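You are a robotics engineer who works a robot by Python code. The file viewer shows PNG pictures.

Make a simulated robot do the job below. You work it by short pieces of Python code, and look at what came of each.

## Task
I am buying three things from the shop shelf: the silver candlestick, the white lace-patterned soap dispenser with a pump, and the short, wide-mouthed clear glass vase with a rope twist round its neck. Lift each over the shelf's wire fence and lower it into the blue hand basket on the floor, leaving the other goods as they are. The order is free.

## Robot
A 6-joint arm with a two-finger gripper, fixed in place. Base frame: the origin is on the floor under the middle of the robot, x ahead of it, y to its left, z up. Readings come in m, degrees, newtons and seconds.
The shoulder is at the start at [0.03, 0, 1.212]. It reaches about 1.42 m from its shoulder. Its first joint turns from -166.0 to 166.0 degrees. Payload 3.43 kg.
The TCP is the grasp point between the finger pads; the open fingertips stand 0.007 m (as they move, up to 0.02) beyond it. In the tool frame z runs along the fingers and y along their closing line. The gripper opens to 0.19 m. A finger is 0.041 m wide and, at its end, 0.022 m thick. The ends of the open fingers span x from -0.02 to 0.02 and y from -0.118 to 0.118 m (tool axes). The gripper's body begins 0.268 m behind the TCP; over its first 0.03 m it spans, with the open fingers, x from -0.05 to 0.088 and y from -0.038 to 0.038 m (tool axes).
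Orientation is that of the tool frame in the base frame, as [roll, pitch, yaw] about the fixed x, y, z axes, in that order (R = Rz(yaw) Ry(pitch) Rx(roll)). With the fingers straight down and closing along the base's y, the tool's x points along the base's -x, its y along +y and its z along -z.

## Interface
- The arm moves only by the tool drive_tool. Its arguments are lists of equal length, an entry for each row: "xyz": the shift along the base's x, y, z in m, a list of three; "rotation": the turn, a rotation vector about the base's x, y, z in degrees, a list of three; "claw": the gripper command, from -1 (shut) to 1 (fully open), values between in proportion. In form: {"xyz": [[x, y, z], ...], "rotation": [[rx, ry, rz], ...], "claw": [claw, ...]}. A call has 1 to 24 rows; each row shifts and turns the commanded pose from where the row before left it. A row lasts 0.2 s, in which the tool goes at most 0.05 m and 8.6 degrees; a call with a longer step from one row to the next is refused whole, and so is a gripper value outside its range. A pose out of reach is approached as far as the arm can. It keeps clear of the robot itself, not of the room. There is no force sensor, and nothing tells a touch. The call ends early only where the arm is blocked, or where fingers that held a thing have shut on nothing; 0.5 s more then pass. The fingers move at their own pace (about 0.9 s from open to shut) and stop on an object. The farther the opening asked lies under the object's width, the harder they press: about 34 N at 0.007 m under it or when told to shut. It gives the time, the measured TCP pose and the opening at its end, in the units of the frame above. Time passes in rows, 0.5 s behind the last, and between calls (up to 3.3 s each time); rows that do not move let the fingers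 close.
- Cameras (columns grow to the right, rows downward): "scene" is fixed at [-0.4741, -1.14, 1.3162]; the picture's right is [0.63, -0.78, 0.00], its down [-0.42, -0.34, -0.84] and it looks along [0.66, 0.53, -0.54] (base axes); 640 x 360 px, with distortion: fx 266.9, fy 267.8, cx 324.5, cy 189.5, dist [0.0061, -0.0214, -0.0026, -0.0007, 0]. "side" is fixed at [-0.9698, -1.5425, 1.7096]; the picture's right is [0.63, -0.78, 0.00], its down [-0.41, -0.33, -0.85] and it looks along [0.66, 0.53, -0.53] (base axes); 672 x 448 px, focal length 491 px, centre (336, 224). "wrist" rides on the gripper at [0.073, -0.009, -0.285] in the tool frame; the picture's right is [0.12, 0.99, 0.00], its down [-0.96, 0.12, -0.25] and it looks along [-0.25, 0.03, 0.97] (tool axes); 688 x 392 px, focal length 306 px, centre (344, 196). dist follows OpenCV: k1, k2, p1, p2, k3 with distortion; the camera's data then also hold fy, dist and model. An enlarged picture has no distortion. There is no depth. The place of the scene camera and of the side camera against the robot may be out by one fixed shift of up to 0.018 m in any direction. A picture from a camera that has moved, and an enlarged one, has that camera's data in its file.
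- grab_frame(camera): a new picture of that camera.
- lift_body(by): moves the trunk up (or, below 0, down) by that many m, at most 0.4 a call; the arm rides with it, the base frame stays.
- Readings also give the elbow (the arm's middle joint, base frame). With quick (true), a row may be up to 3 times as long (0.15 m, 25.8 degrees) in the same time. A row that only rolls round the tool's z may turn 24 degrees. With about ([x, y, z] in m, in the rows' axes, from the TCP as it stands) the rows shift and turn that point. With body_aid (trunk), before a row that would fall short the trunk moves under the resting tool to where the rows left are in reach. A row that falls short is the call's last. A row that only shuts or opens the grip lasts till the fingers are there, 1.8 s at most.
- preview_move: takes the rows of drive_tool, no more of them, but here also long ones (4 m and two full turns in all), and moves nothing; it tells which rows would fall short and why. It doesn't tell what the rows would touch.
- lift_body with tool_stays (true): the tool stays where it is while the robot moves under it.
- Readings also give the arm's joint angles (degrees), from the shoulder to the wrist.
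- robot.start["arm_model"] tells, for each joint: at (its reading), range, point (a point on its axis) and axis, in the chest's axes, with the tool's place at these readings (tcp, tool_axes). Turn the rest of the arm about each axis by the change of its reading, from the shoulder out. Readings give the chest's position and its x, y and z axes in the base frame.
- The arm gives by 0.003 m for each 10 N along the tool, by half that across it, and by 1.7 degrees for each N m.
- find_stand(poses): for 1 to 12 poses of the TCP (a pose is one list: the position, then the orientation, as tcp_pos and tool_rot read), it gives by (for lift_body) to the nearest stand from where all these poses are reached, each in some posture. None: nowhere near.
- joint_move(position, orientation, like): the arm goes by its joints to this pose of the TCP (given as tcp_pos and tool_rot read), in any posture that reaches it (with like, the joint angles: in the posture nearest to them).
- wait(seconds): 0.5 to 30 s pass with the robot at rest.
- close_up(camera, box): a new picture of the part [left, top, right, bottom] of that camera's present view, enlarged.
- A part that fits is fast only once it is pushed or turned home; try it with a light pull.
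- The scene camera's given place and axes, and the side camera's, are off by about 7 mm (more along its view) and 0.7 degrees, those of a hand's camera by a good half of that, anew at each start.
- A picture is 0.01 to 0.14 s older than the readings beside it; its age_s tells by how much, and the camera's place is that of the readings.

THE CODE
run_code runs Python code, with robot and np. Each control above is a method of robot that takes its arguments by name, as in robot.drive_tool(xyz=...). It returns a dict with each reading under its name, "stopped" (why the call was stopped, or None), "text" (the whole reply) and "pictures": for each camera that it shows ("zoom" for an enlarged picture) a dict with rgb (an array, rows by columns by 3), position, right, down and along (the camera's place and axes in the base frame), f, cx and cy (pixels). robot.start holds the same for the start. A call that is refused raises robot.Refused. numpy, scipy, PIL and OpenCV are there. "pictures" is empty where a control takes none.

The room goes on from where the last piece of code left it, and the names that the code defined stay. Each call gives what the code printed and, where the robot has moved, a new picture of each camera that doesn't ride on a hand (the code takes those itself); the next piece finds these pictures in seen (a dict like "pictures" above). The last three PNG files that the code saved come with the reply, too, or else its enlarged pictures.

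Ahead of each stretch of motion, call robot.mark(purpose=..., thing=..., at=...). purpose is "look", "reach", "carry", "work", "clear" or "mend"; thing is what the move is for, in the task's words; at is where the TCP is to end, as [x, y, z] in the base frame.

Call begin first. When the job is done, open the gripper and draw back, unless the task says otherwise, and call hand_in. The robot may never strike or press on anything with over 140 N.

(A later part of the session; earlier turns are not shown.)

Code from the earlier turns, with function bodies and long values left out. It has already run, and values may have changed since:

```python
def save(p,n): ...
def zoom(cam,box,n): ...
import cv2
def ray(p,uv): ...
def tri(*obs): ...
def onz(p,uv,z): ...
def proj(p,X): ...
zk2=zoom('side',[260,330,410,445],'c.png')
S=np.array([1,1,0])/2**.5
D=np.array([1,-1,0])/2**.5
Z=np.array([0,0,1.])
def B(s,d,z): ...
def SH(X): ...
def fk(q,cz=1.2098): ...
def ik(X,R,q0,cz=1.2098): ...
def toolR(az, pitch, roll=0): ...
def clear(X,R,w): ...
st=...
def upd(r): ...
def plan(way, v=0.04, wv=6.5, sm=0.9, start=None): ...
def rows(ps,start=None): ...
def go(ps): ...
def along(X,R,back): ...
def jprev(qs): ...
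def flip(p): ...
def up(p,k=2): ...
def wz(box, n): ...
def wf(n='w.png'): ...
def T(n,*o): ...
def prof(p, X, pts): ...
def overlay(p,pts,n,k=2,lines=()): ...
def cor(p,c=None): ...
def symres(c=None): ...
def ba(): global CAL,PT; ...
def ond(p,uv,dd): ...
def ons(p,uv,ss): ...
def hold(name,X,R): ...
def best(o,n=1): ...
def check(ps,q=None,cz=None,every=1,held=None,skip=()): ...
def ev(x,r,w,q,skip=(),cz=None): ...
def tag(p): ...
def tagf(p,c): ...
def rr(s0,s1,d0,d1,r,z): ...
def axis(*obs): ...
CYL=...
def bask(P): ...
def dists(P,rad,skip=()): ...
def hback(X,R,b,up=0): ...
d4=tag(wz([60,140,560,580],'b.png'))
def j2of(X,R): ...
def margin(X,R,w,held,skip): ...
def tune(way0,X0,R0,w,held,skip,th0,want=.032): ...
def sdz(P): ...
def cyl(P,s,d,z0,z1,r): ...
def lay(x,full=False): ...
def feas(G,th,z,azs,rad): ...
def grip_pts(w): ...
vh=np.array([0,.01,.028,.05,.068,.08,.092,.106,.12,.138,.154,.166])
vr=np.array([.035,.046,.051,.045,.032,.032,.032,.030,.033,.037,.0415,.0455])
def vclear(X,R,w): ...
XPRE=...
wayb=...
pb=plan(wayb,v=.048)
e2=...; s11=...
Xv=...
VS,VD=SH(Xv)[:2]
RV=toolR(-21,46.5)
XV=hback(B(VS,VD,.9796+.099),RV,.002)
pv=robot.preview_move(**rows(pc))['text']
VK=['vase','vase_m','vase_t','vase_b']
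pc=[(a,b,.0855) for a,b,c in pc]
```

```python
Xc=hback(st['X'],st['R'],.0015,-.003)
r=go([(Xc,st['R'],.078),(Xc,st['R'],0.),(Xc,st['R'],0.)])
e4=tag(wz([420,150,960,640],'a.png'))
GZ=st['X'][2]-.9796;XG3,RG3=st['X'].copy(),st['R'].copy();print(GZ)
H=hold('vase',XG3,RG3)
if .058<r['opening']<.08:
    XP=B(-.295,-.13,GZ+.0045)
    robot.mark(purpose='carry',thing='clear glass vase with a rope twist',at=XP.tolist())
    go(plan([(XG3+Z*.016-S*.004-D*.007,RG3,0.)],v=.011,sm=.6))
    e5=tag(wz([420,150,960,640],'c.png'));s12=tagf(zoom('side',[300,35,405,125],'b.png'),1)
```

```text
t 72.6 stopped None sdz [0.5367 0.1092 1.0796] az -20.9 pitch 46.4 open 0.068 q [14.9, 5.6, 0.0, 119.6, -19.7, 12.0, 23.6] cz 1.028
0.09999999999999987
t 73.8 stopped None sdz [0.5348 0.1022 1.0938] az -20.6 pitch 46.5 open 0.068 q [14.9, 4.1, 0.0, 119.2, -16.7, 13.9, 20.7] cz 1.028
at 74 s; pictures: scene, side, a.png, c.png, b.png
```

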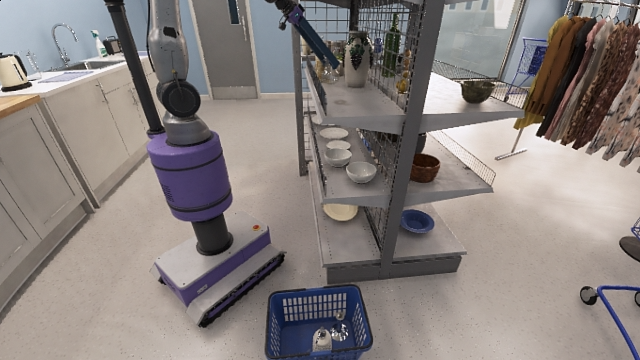

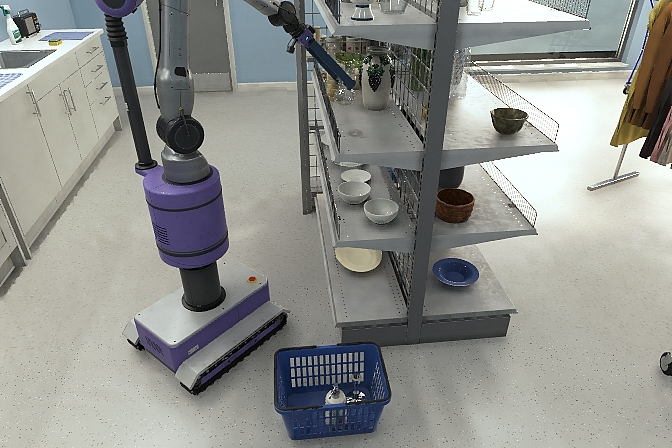

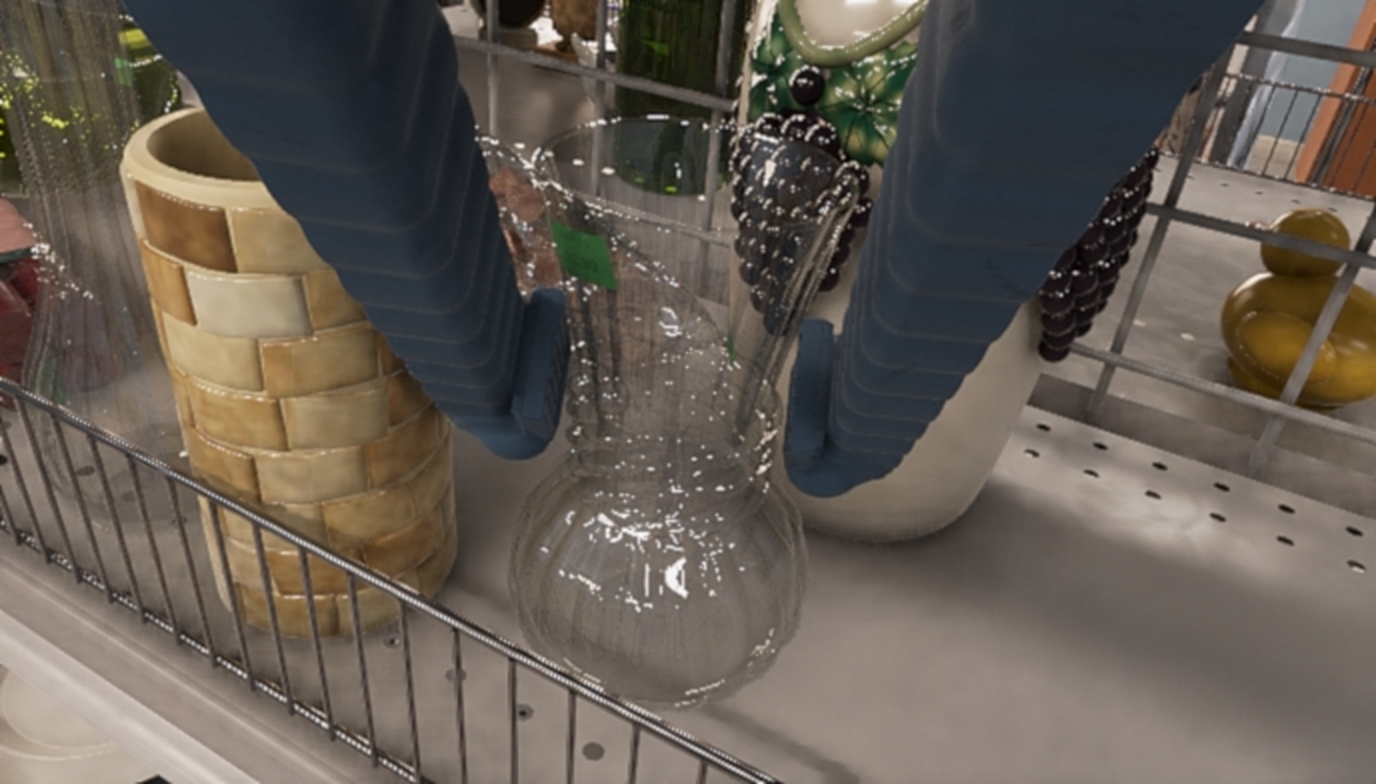

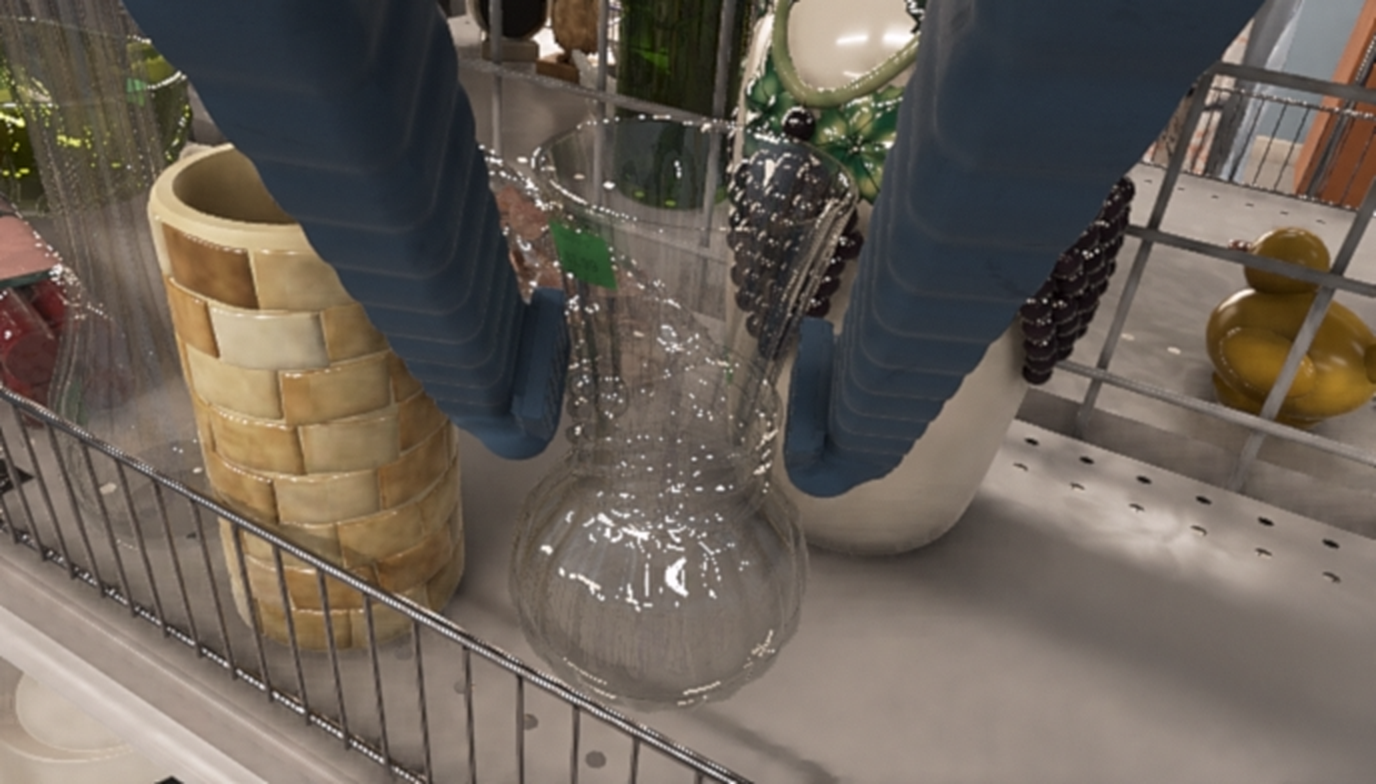

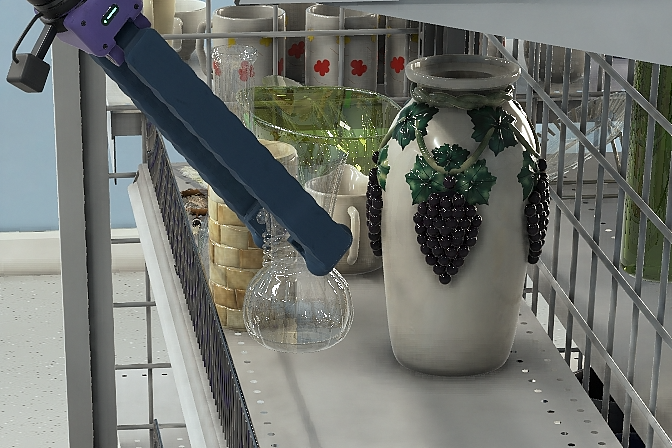

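```python
for k in VK: CYL.pop(k)
a=[(.49,.097,1.10,-17,46.5,.6),(.40,.098,1.103,-14,45,1),(.29,.104,1.107,-14,43.5,1),(.195,.112,1.14,-15,40,1),(.165,.066,1.198,-9,40,.9),(.125,-.03,1.2,5,43,1),(0,-.09,1.195,3,45,1),(-.06,-.095,1.18,3,46,1)]
pd=plan([(B(*p[:3]),toolR(p[3],p[4]),0.,p[5]) for p in a],v=.039,wv=5.5,sm=.85);print(len(pd));q=check([(x,r,.068) for x,r,_ in pd],held=H)
print(robot.preview_move(**rows(pd[:24]))['text'])
CYL['pump']=(-.395,-.046,.165,.05,.025)
Gv=grip_pts(.088);res=[]
for az in(8,11,14,16):
  for th in(46.5,47.5):
    for s in np.arange(-.305,-.282,.003):
        for d in np.arange(-.14,-.11,.003):
            P=sdz(Gv[:,:3]@toolR(az,th).T+B(s,d,GZ+.0045))
            m=[(bask(P)-Gv[:,3]).min(),cyl(P,-.379,-.04,0,.15,.042),np.hypot(s+.379,d+.04)-.096,bask(np.array([[s+.002,d,.03]]))[0]-.051]
            res.append([min(m),az,th,s,d,*m])
res.sort(reverse=True);print(np.array(res[:6]));print(np.array([r_ for r_ in res if r_[2]<47][:4]))
print(ik(B(-.293,-.13,GZ+.0045),toolR(16,47),[107,110,0,55,50,60,-157],st['cz']))
```

```text
23
0 [0.532 0.102 1.094] w0.068 [ 15   4 119 -15  14  18] dq3   weave 0.020 grapes 0.029 | held grapes 0.018
1 [0.52  0.1   1.096] w0.068 [ 17   3 120  -6  13   8] dq10   weave 0.031 grapes 0.036 | held grapes 0.022
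2 [0.497 0.098 1.099] w0.068 [ 21   2 121   9  13 -11] dq19   b4 0.044 grape 0.047 | held f3 0.028
3 [0.465 0.097 1.101] w0.068 [ 25   1 123  26  14 -32] dq21   b4 0.043 f3 0.047 | held f3 0.027
4 [0.428 0.098 1.102] w0.068 [ 31   0 124  42  17 -52] dq20   b4 0.043 f3 0.047 | held f3 0.028
5 [0.39  0.099 1.103] w0.068 [ 37  -1 125  51  20 -66] dq14   b4 0.043 f3 0.049 | held f3 0.029
6 [0.352 0.101 1.105] w0.068 [ 42  -1 126  57  24 -75] dq9   b4 0.044 f3 0.051 | held f3 0.032
7 [0.314 0.103 1.107] w0.068 [ 48  -1 126  60  28 -82] dq7   b4 0.043 f3 0.054 | held f3 0.034
8 [0.277 0.105 1.113] w0.068 [ 53  -1 125  62  31 -87] dq5   b4 0.041 f3 0.060 | held f3 0.038
9 [0.241 0.108 1.124] w0.068 [ 58  -1 125  64  35 -91] dq5   b4 0.037 f3 0.070 | held f3 0.042
10 [0.209 0.107 1.138] w0.068 [ 63  -1 123  64  40 -94] dq5   b4 0.033 f4 0.074 | held f3 0.045
11 [0.187 0.097 1.158] w0.068 [ 67  -1 121  62  45 -95] dq5   b4 0.027 f4 0.068 | held f3 0.045
12 [0.173 0.077 1.181] w0.068 [ 71  -2 119  59  52 -95] dq7   b4 0.022 f4 0.062 | held f3 0.033
13 [0.159 0.05  1.195] w0.068 [ 75  -3 117  56  59 -97] dq7   b4 0.037 f4 0.068 | held f3 0.036
14 [0.145 0.017 1.199] w0.068 [  80   -2  115   53   66 -100] dq7   b4 0.059 f4 0.087 | held f3 0.041
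15 [ 0.127 -0.015  1.199] w0.068 [  84   -2  114   50   73 -105] dq6   b4 0.078 f4 0.107 | held f3 0.043
16 [ 0.101 -0.04   1.199] w0.068 [  88   -1  113   48   77 -108] dq4   b4 0.094 f3 0.120 | held f3 0.045
17 [ 0.068 -0.057  1.198] w0.068 [  92    0  111   47   80 -110] dq4   b4 0.112 f3 0.121 | held f3 0.051
18 [ 0.034 -0.074  1.196] w0.068 [  96    1  110   45   82 -112] dq4   f3 0.125 b4 0.134 | held f3 0.060
19 [-0.001 -0.086  1.193] w0.068 [ 100    3  108   44   84 -114] dq3   f3 0.135 b4 0.158 | held f3 0.068
20 [-0.035 -0.093  1.186] w0.068 [ 102    5  106   43   85 -115] dq2   f3 0.149 b4 0.183 | held f3 0.079
21 [-0.055 -0.095  1.181] w0.068 [ 103    7  104   42   86 -116] dq2   f3 0.156 b4 0.198 | held f3 0.088
22 [-0.06  -0.095  1.18 ] w0.068 [ 104    7  104   42   86 -116] dq0   f3 0.158 b4 0.201 | held f3 0.090
every row is in reach
[[ 0.0165 16.     47.5    -0.296  -0.134   0.0165  0.0168  0.0294  0.0195]
 [ 0.0165 16.     47.5    -0.293  -0.134   0.0165  0.0187  0.0314  0.0165]
 [ 0.0163 16.     47.5    -0.293  -0.131   0.0186  0.0163  0.0292  0.0165]
 [ 0.0156 14.     47.5    -0.293  -0.131   0.0156  0.0166  0.0292  0.0165]
 [ 0.0152 16.     46.5    -0.293  -0.131   0.0152  0.0163  0.0292  0.0165]
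 [ 0.0149 16.     47.5    -0.299  -0.134   0.0165  0.0149  0.0274  0.0225]]
[[ 0.0152 16.     46.5    -0.293  -0.131   0.0152  0.0163  0.0292  0.0165]
 [ 0.0145 16.     46.5    -0.296  -0.131   0.015   0.0145  0.0272  0.0195]
 [ 0.0145 16.     46.5    -0.293  -0.134   0.0145  0.0187  0.0314  0.0165]
 [ 0.0145 16.     46.5    -0.296  -0.134   0.0145  0.0168  0.0294  0.0195]]
(array([ 112.5155,  118.    ,    0.    ,   24.4162,   34.2841,   71.1872,
       -149.7367]), np.float64(0.0006266515938000196))
at 74 s; pictures: scene, side
```

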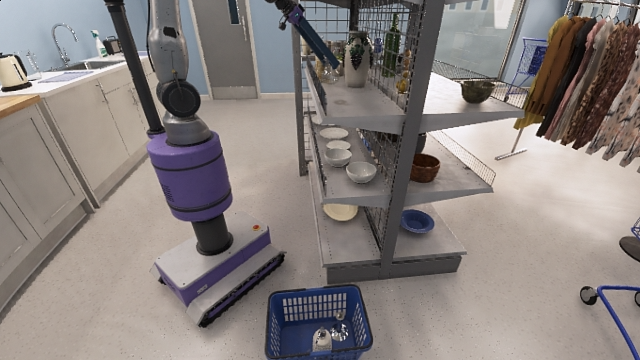

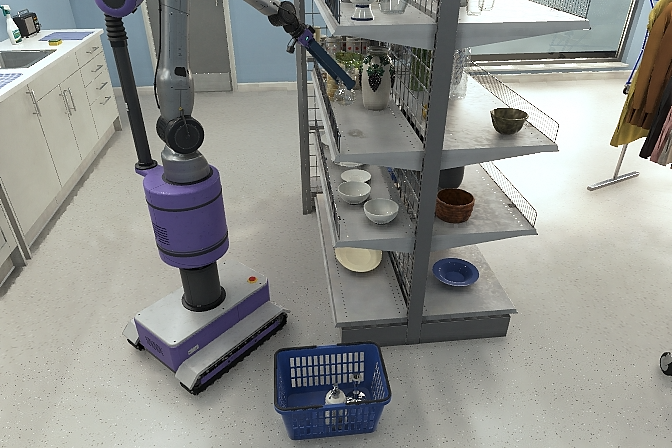

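```python
XP=B(-.293,-.131,GZ+.0045);RP=toolR(14,47.2)
waye=[(B(-.17,-.10,1.11),toolR(5,46.5),0.),(B(-.27,-.12,.9),toolR(9,46.5),0.),(B(-.293,-.131,.38),toolR(14,46.5),0.)]
pe=plan(waye,v=.044,sm=1.1,start=pd[-1]);print(len(pe));q=check([(x,r,.068) for x,r,_ in pe],q,held=H,every=3)
pv=robot.preview_move(**rows((pd+pe)[1::2]+[(XP,RP,0.)]))['text'];print(pv)
if 'every row' in pv:
    robot.mark(purpose='carry',thing='clear glass vase with a rope twist',at=XP.tolist())
    r=go(pd)
    if not r['stopped'] and abs(r['opening']-.068)<.001:
        go(plan(waye,v=.044,sm=1.1))
    e6=tag(wz([420,150,960,640],'a.png'));W7=tag(wf('w.png'));s13=tagf(zoom('side',[300,35,405,125],'b.png'),1)
```

```text
24
0 [-0.063 -0.095  1.178] w0.068 [ 104    7  104   42   86 -116] dq0   f3 0.158 b4 0.204 | held f3 0.091
3 [-0.139 -0.099  1.127] w0.068 [ 107   16   99   40   86 -122] dq4   f3 0.179 b3 0.205 | held f3 0.135
6 [-0.211 -0.108  1.024] w0.068 [ 110   26   97   38   82 -131] dq3   b3 0.212 f3 0.226 | held f3 0.202
9 [-0.262 -0.119  0.906] w0.068 [ 113   37   95   37   78 -139] dq4   b3 0.259 f3 0.283 | held f3 0.256
12 [-0.275 -0.123  0.778] w0.068 [ 113   46   95   38   70 -147] dq3   b2 0.309 b3 0.316 | held b2 0.265
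15 [-0.281 -0.125  0.649] w0.068 [ 113   57   93   39   64 -153] dq4   b2 0.280 basket 0.388 | held b2 0.258
18 [-0.287 -0.128  0.519] w0.068 [ 113   69   87   40   60 -158] dq4   basket 0.261 pump 0.286 | held basket 0.184
21 [-0.292 -0.131  0.401] w0.068 [ 113   80   78   40   59 -159] dq3   basket 0.149 pump 0.171 | held basket 0.077
23 [-0.293 -0.131  0.38 ] w0.068 [ 113   82   76   40   59 -160] dq0   basket 0.131 pump 0.152 | held basket 0.062
every row is in reach
t 79.0 stopped None sdz [-0.0607 -0.0952  1.1806] az 2.8 pitch 46.0 open 0.068 q [103.8, 7.0, 0.0, 103.6, 41.9, 86.0, -116.2] cz 1.028
t 84.2 stopped None sdz [-0.2925 -0.1295  0.379 ] az 14.3 pitch 46.4 open 0.068 q [113.1, 82.3, 0.0, 75.4, 39.6, 59.2, -159.0] cz 1.0288
at 84 s; pictures: scene, side, a.png, w.png, b.png
```

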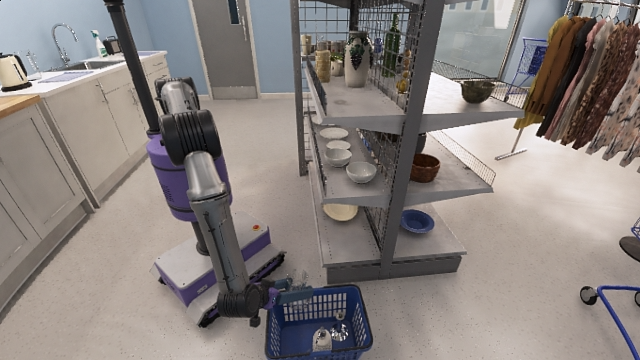

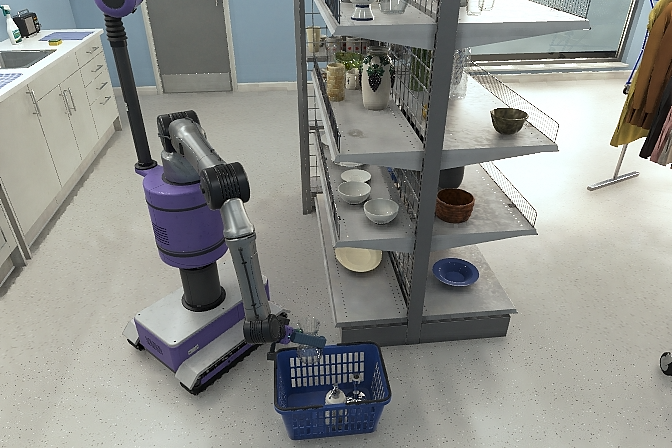

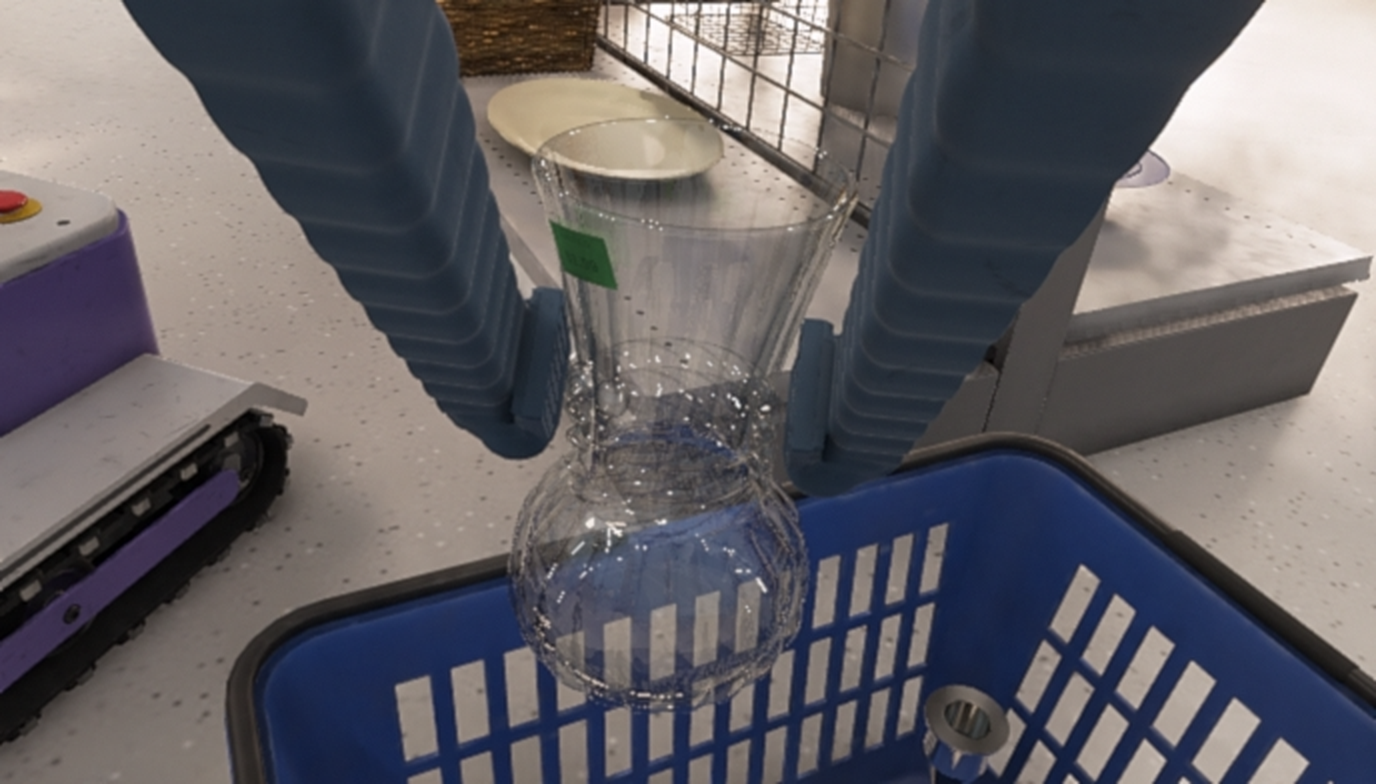

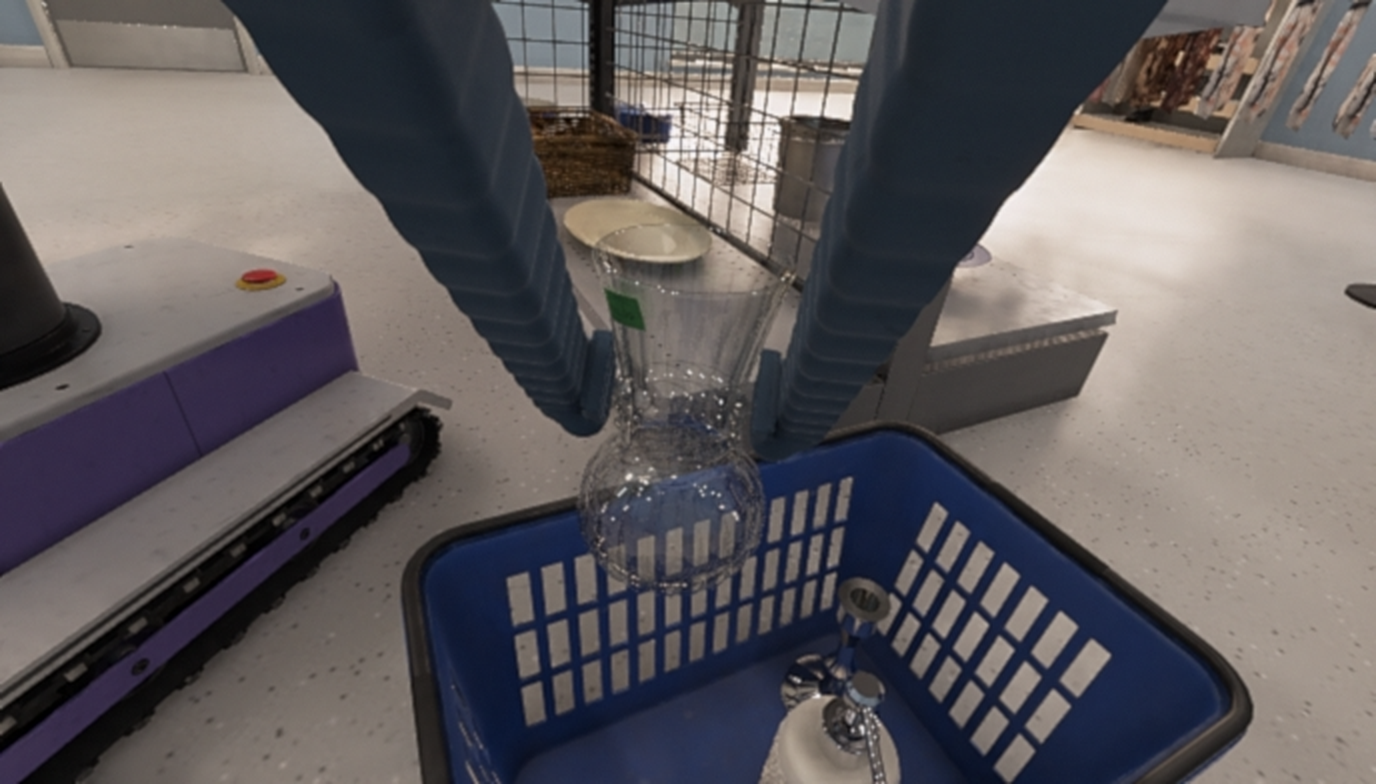

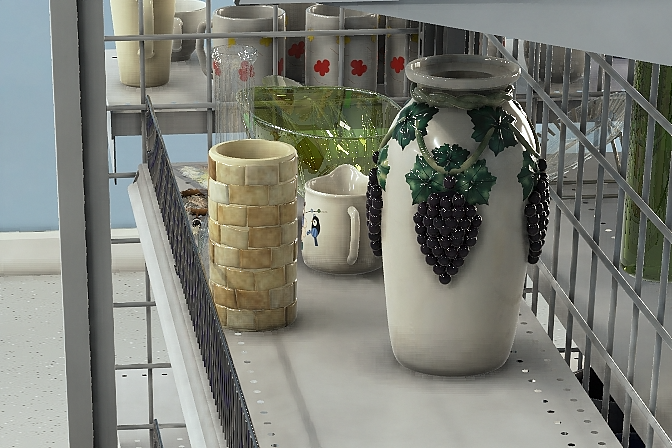

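```python
pump=SH(onz(cor(W7),(866,684),.214));print('pump',pump,'near rim',SH(onz(cor(W7),(445,760),.23)),'side',SH(onz(cor(W7),(520,527),.23)))
XP=B(-.294,-.131,GZ+.0042);RP=toolR(14,47.0)
ps=plan([(XP+Z*.03,RP,0.),(XP,RP,0.,.25)],v=.034,sm=1.0);check([(a,b,.068) for a,b,c in ps],held=H,every=2)
pv=robot.preview_move(**rows(ps))['text'];print(pv)
if 'every row' in pv and np.hypot(pump[0]+.379,pump[1]+.04)<.007:
    go(ps)
    e7=tag(wz([420,150,960,640],'a.png'))
    k5=tagf(zoom('scene',[240,270,400,360],'b.png'),2)
    k6=tagf(zoom('side',[240,320,410,445],'c.png'),1)
```

```text
pump [-0.3809 -0.0421  0.214 ] near rim [-0.3387 -0.2628  0.23  ] side [-0.2038 -0.1969  0.23  ]
0 [-0.293 -0.129  0.376] w0.068 [ 113   83   75   40   59 -159] dq1   basket 0.127 pump 0.147 | held basket 0.059
2 [-0.293 -0.13   0.332] w0.068 [ 113   87   71   40   59 -159] dq3   basket 0.090 pump 0.107 | held basket 0.046
4 [-0.293 -0.13   0.264] w0.068 [ 113   94   63   39   59 -159] dq4   basket 0.046 pump 0.059 | held basket 0.034
6 [-0.294 -0.131  0.197] w0.068 [ 113  102   52   38   61 -157] dq6   soap 0.036 basket 0.037 | held basket 0.028
8 [-0.294 -0.131  0.139] w0.068 [ 113  110   40   37   65 -154] dq6   soap 0.025 basket 0.028 | held basket 0.023
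10 [-0.294 -0.131  0.116] w0.068 [ 113  114   33   36   67 -152] dq3   basket 0.020 soap 0.025 | held basket 0.020
12 [-0.294 -0.131  0.105] w0.068 [ 113  117   28   36   69 -150] dq2   basket 0.016 soap 0.025 | held basket 0.019
13 [-0.294 -0.131  0.104] w0.068 [ 113  117   28   36   69 -150] dq0   basket 0.015 soap 0.025 | held basket 0.019
every row is in reach
t 87.1 stopped None sdz [-0.2923 -0.1315  0.1042] az 13.5 pitch 47.1 open 0.068 q [113.2, 115.0, 0.0, 31.8, 36.3, 67.1, -151.7] cz 1.0268
at 87 s; pictures: scene, side, a.png, b.png, c.png
```

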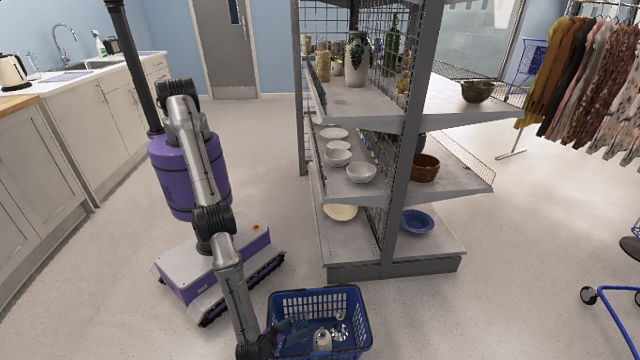

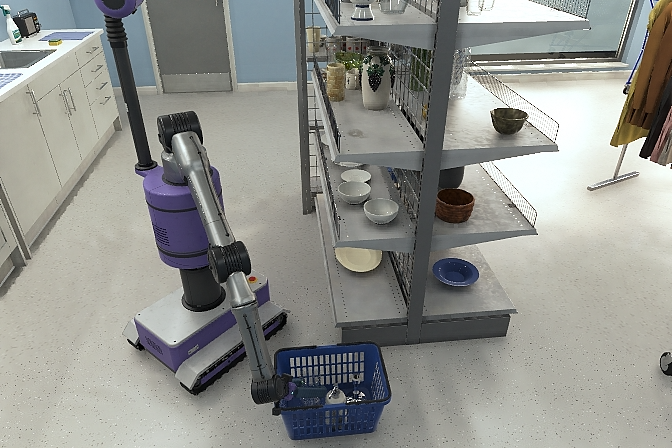

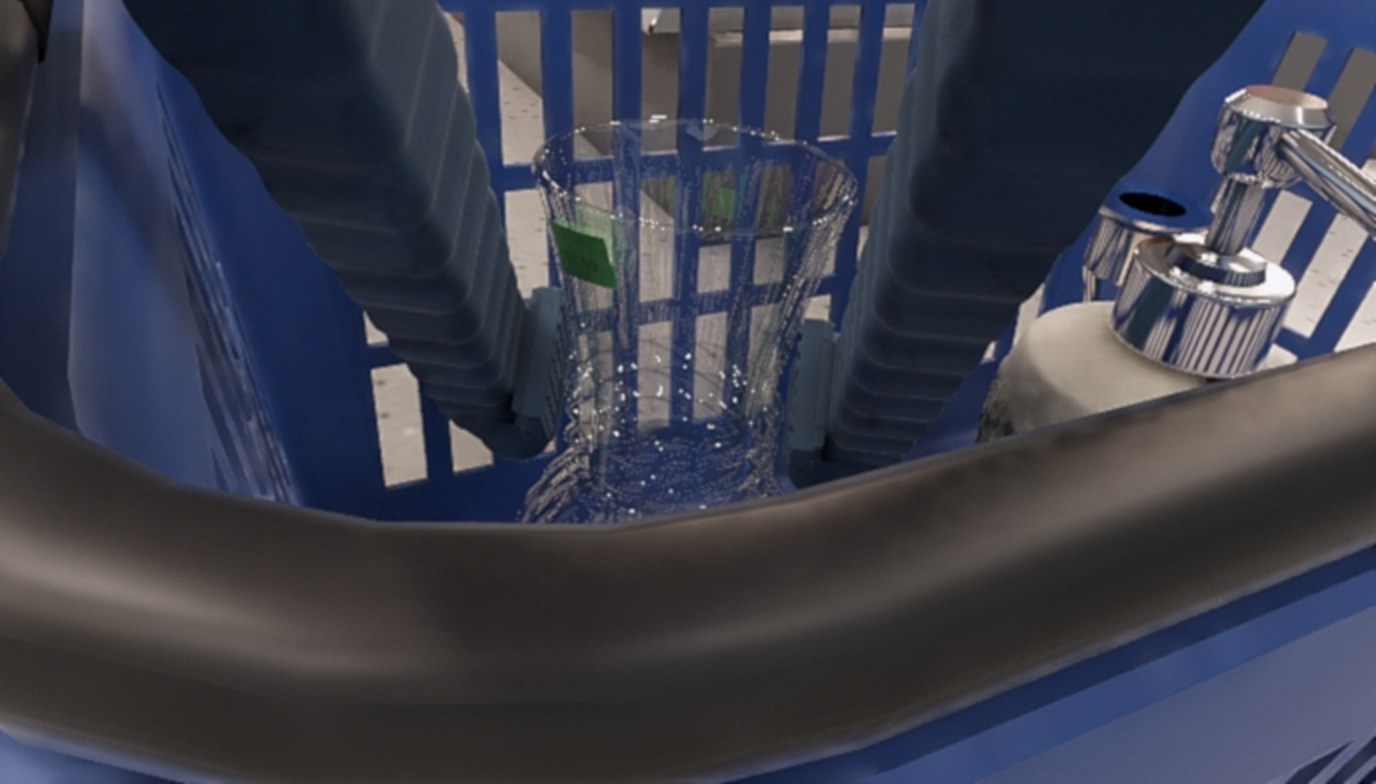

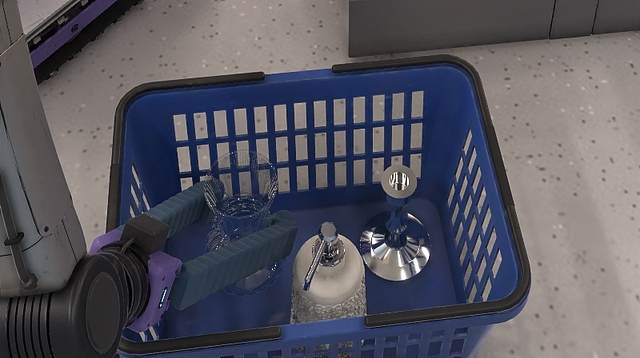

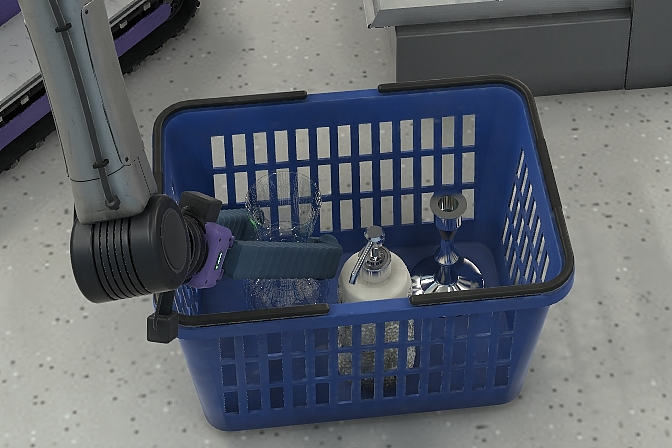

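```python
p0=(st['X'],st['R'],.093);XU=B(-.35,-.165,.52)
pa=[p0]+plan([(along(st['X'],st['R'],.108),st['R'],.093,.6),(B(-.357,-.168,.32),st['R'],.093),(XU,st['R'],.19)],v=.042,sm=.8,start=p0)
check(pa)
vs,vd=SH(st['X'])[:2]+[.002,.001]
def vc2(X,R,w):
    P=sdz(grip_pts(w)[:,:3]@R.T+X);h=P[:,2]-.0042;m=h<.168
    return round((np.hypot(P[m,0]-vs,P[m,1]-vd)-np.interp(h[m],vh,vr)).min(),4) if m.any() else 1
cl=[vc2(*p) for p in pa];print(cl)
pv=robot.preview_move(**rows(pa))['text'];print(pv)
if 'every row' in pv and min(cl)>.003:
    robot.mark(purpose='clear',thing='clear glass vase with a rope twist',at=XU.tolist())
    go(pa)
    k5=tagf(zoom('scene',[240,270,400,360],'b.png'),2)
    k6=tagf(zoom('side',[240,320,410,445],'c.png'),1)
    zb2=zoom('side',[290,10,450,170],'a.png')
```

```text
0 [-0.292 -0.132  0.104] w0.093 [ 113  115   31   36   67 -152] dq1   basket 0.013 soap 0.015 
1 [-0.294 -0.133  0.107] w0.093 [ 113  115   31   36   67 -152] dq0   basket 0.013 soap 0.015 
2 [-0.303 -0.138  0.118] w0.093 [ 114  114   33   36   67 -152] dq1   basket 0.011 soap 0.013 
3 [-0.317 -0.147  0.135] w0.093 [ 115  112   34   35   68 -152] dq2   basket 0.008 soap 0.012 
4 [-0.332 -0.156  0.154] w0.093 [ 116  110   35   34   69 -152] dq2   basket 0.006 soap 0.012 
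5 [-0.345 -0.164  0.173] w0.093 [ 117  108   37   34   69 -153] dq2   basket 0.004 soap 0.021 
6 [-0.354 -0.169  0.202] w0.093 [ 117  105   42   34   69 -153] dq5   basket 0.009 pump 0.032 
7 [-0.356 -0.169  0.241] w0.093 [ 117  100   49   34   67 -155] dq7   basket 0.020 pump 0.037 
8 [-0.356 -0.169  0.283] w0.093 [ 117   95   56   35   65 -156] dq6   basket 0.035 pump 0.059 
9 [-0.356 -0.168  0.324] w0.099 [ 117   90   61   35   65 -156] dq5   basket 0.067 pump 0.094 
10 [-0.355 -0.167  0.366] w0.115 [ 117   86   66   35   64 -156] dq5   basket 0.106 pump 0.133 
11 [-0.354 -0.167  0.407] w0.135 [ 117   82   70   35   64 -156] dq4   basket 0.148 pump 0.174 
12 [-0.352 -0.166  0.449] w0.156 [ 117   78   73   35   65 -156] dq4   basket 0.190 pump 0.217 
13 [-0.351 -0.165  0.489] w0.175 [ 117   74   76   35   65 -156] dq4   basket 0.232 pump 0.258 
14 [-0.35  -0.165  0.514] w0.187 [ 117   72   78   35   66 -155] dq2   basket 0.258 pump 0.284 
15 [-0.35  -0.165  0.52 ] w0.190 [ 117   71   78   35   66 -155] dq1   basket 0.265 pump 0.290 
[np.float64(0.0043), np.float64(0.0047), np.float64(0.006), np.float64(0.008), np.float64(0.0108), np.float64(0.0176), 1, 1, 1, 1, 1, 1, 1, 1, 1, 1]
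every row is in reach
t 91.3 stopped None sdz [-0.3514 -0.1668  0.522 ] az 14.1 pitch 47.0 open 0.1876 q [116.9, 71.0, 0.0, 77.6, 34.0, 67.0, -154.8] cz 1.027
at 91 s; pictures: scene, side, b.png, c.png, a.png
```

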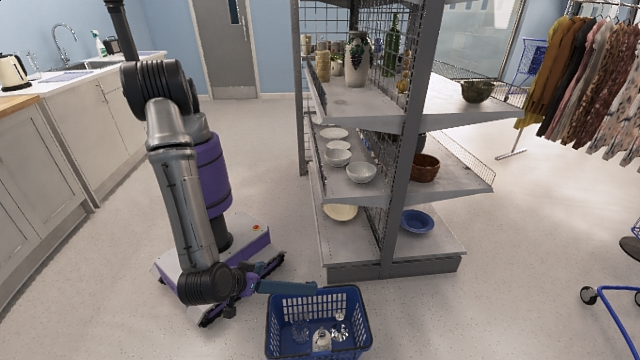

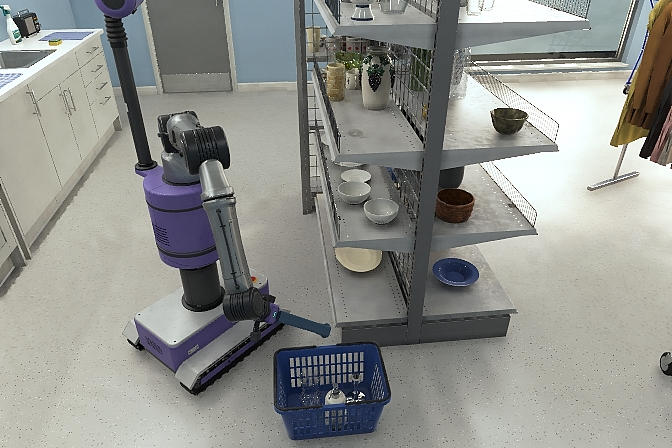

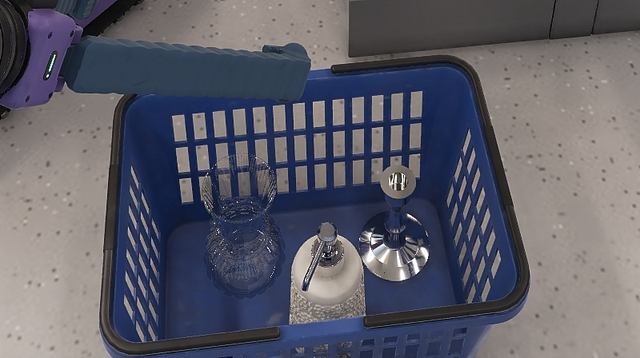

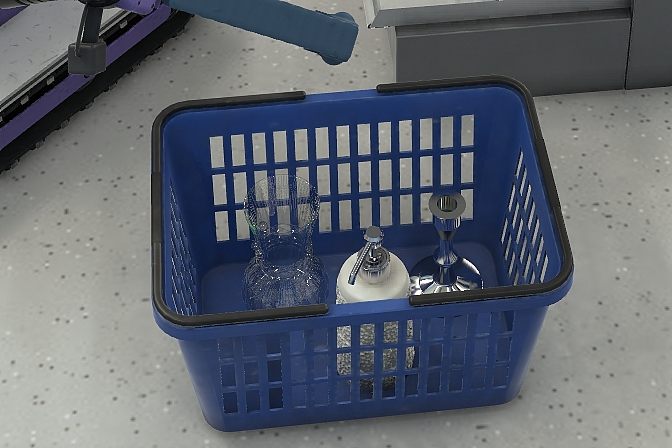

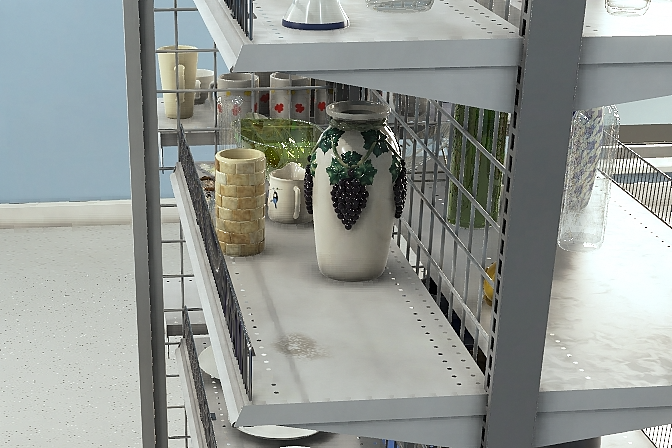

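```python
zk3=zoom('side',[260,330,410,445],'c.png')
g=lambda p:cv2.cvtColor(p['rgb'],cv2.COLOR_RGB2GRAY)
p=np.float32([[266,65],[343,57],[290,297],[378,287],[108,82],[500,50]]).reshape(-1,1,2)
n,_,_=cv2.calcOpticalFlowPyrLK(g(zk2),g(zk3),p,None,winSize=(25,25))
print([round(float(np.linalg.norm(onz(zk2,a[0],.235)-onz(zk3,b[0],.235))),4) for a,b in zip(p,n)])
```

```text
[0.0014, 0.0015, 0.0127, 0.0672, 0.0015, 0.0014]
at 91 s; pictures: c.png
```

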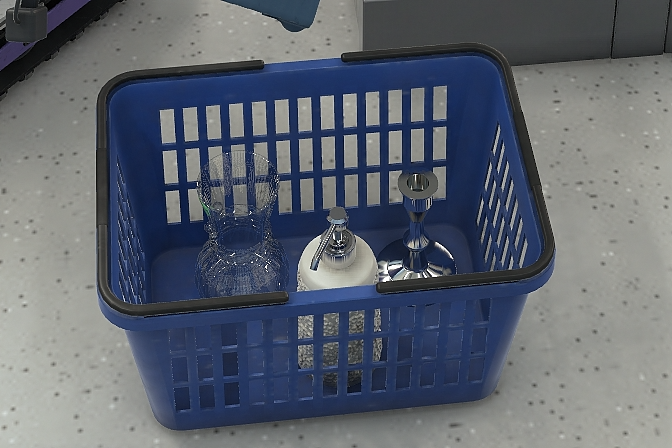

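Request:
hand_in()

```text
Handed in.
```

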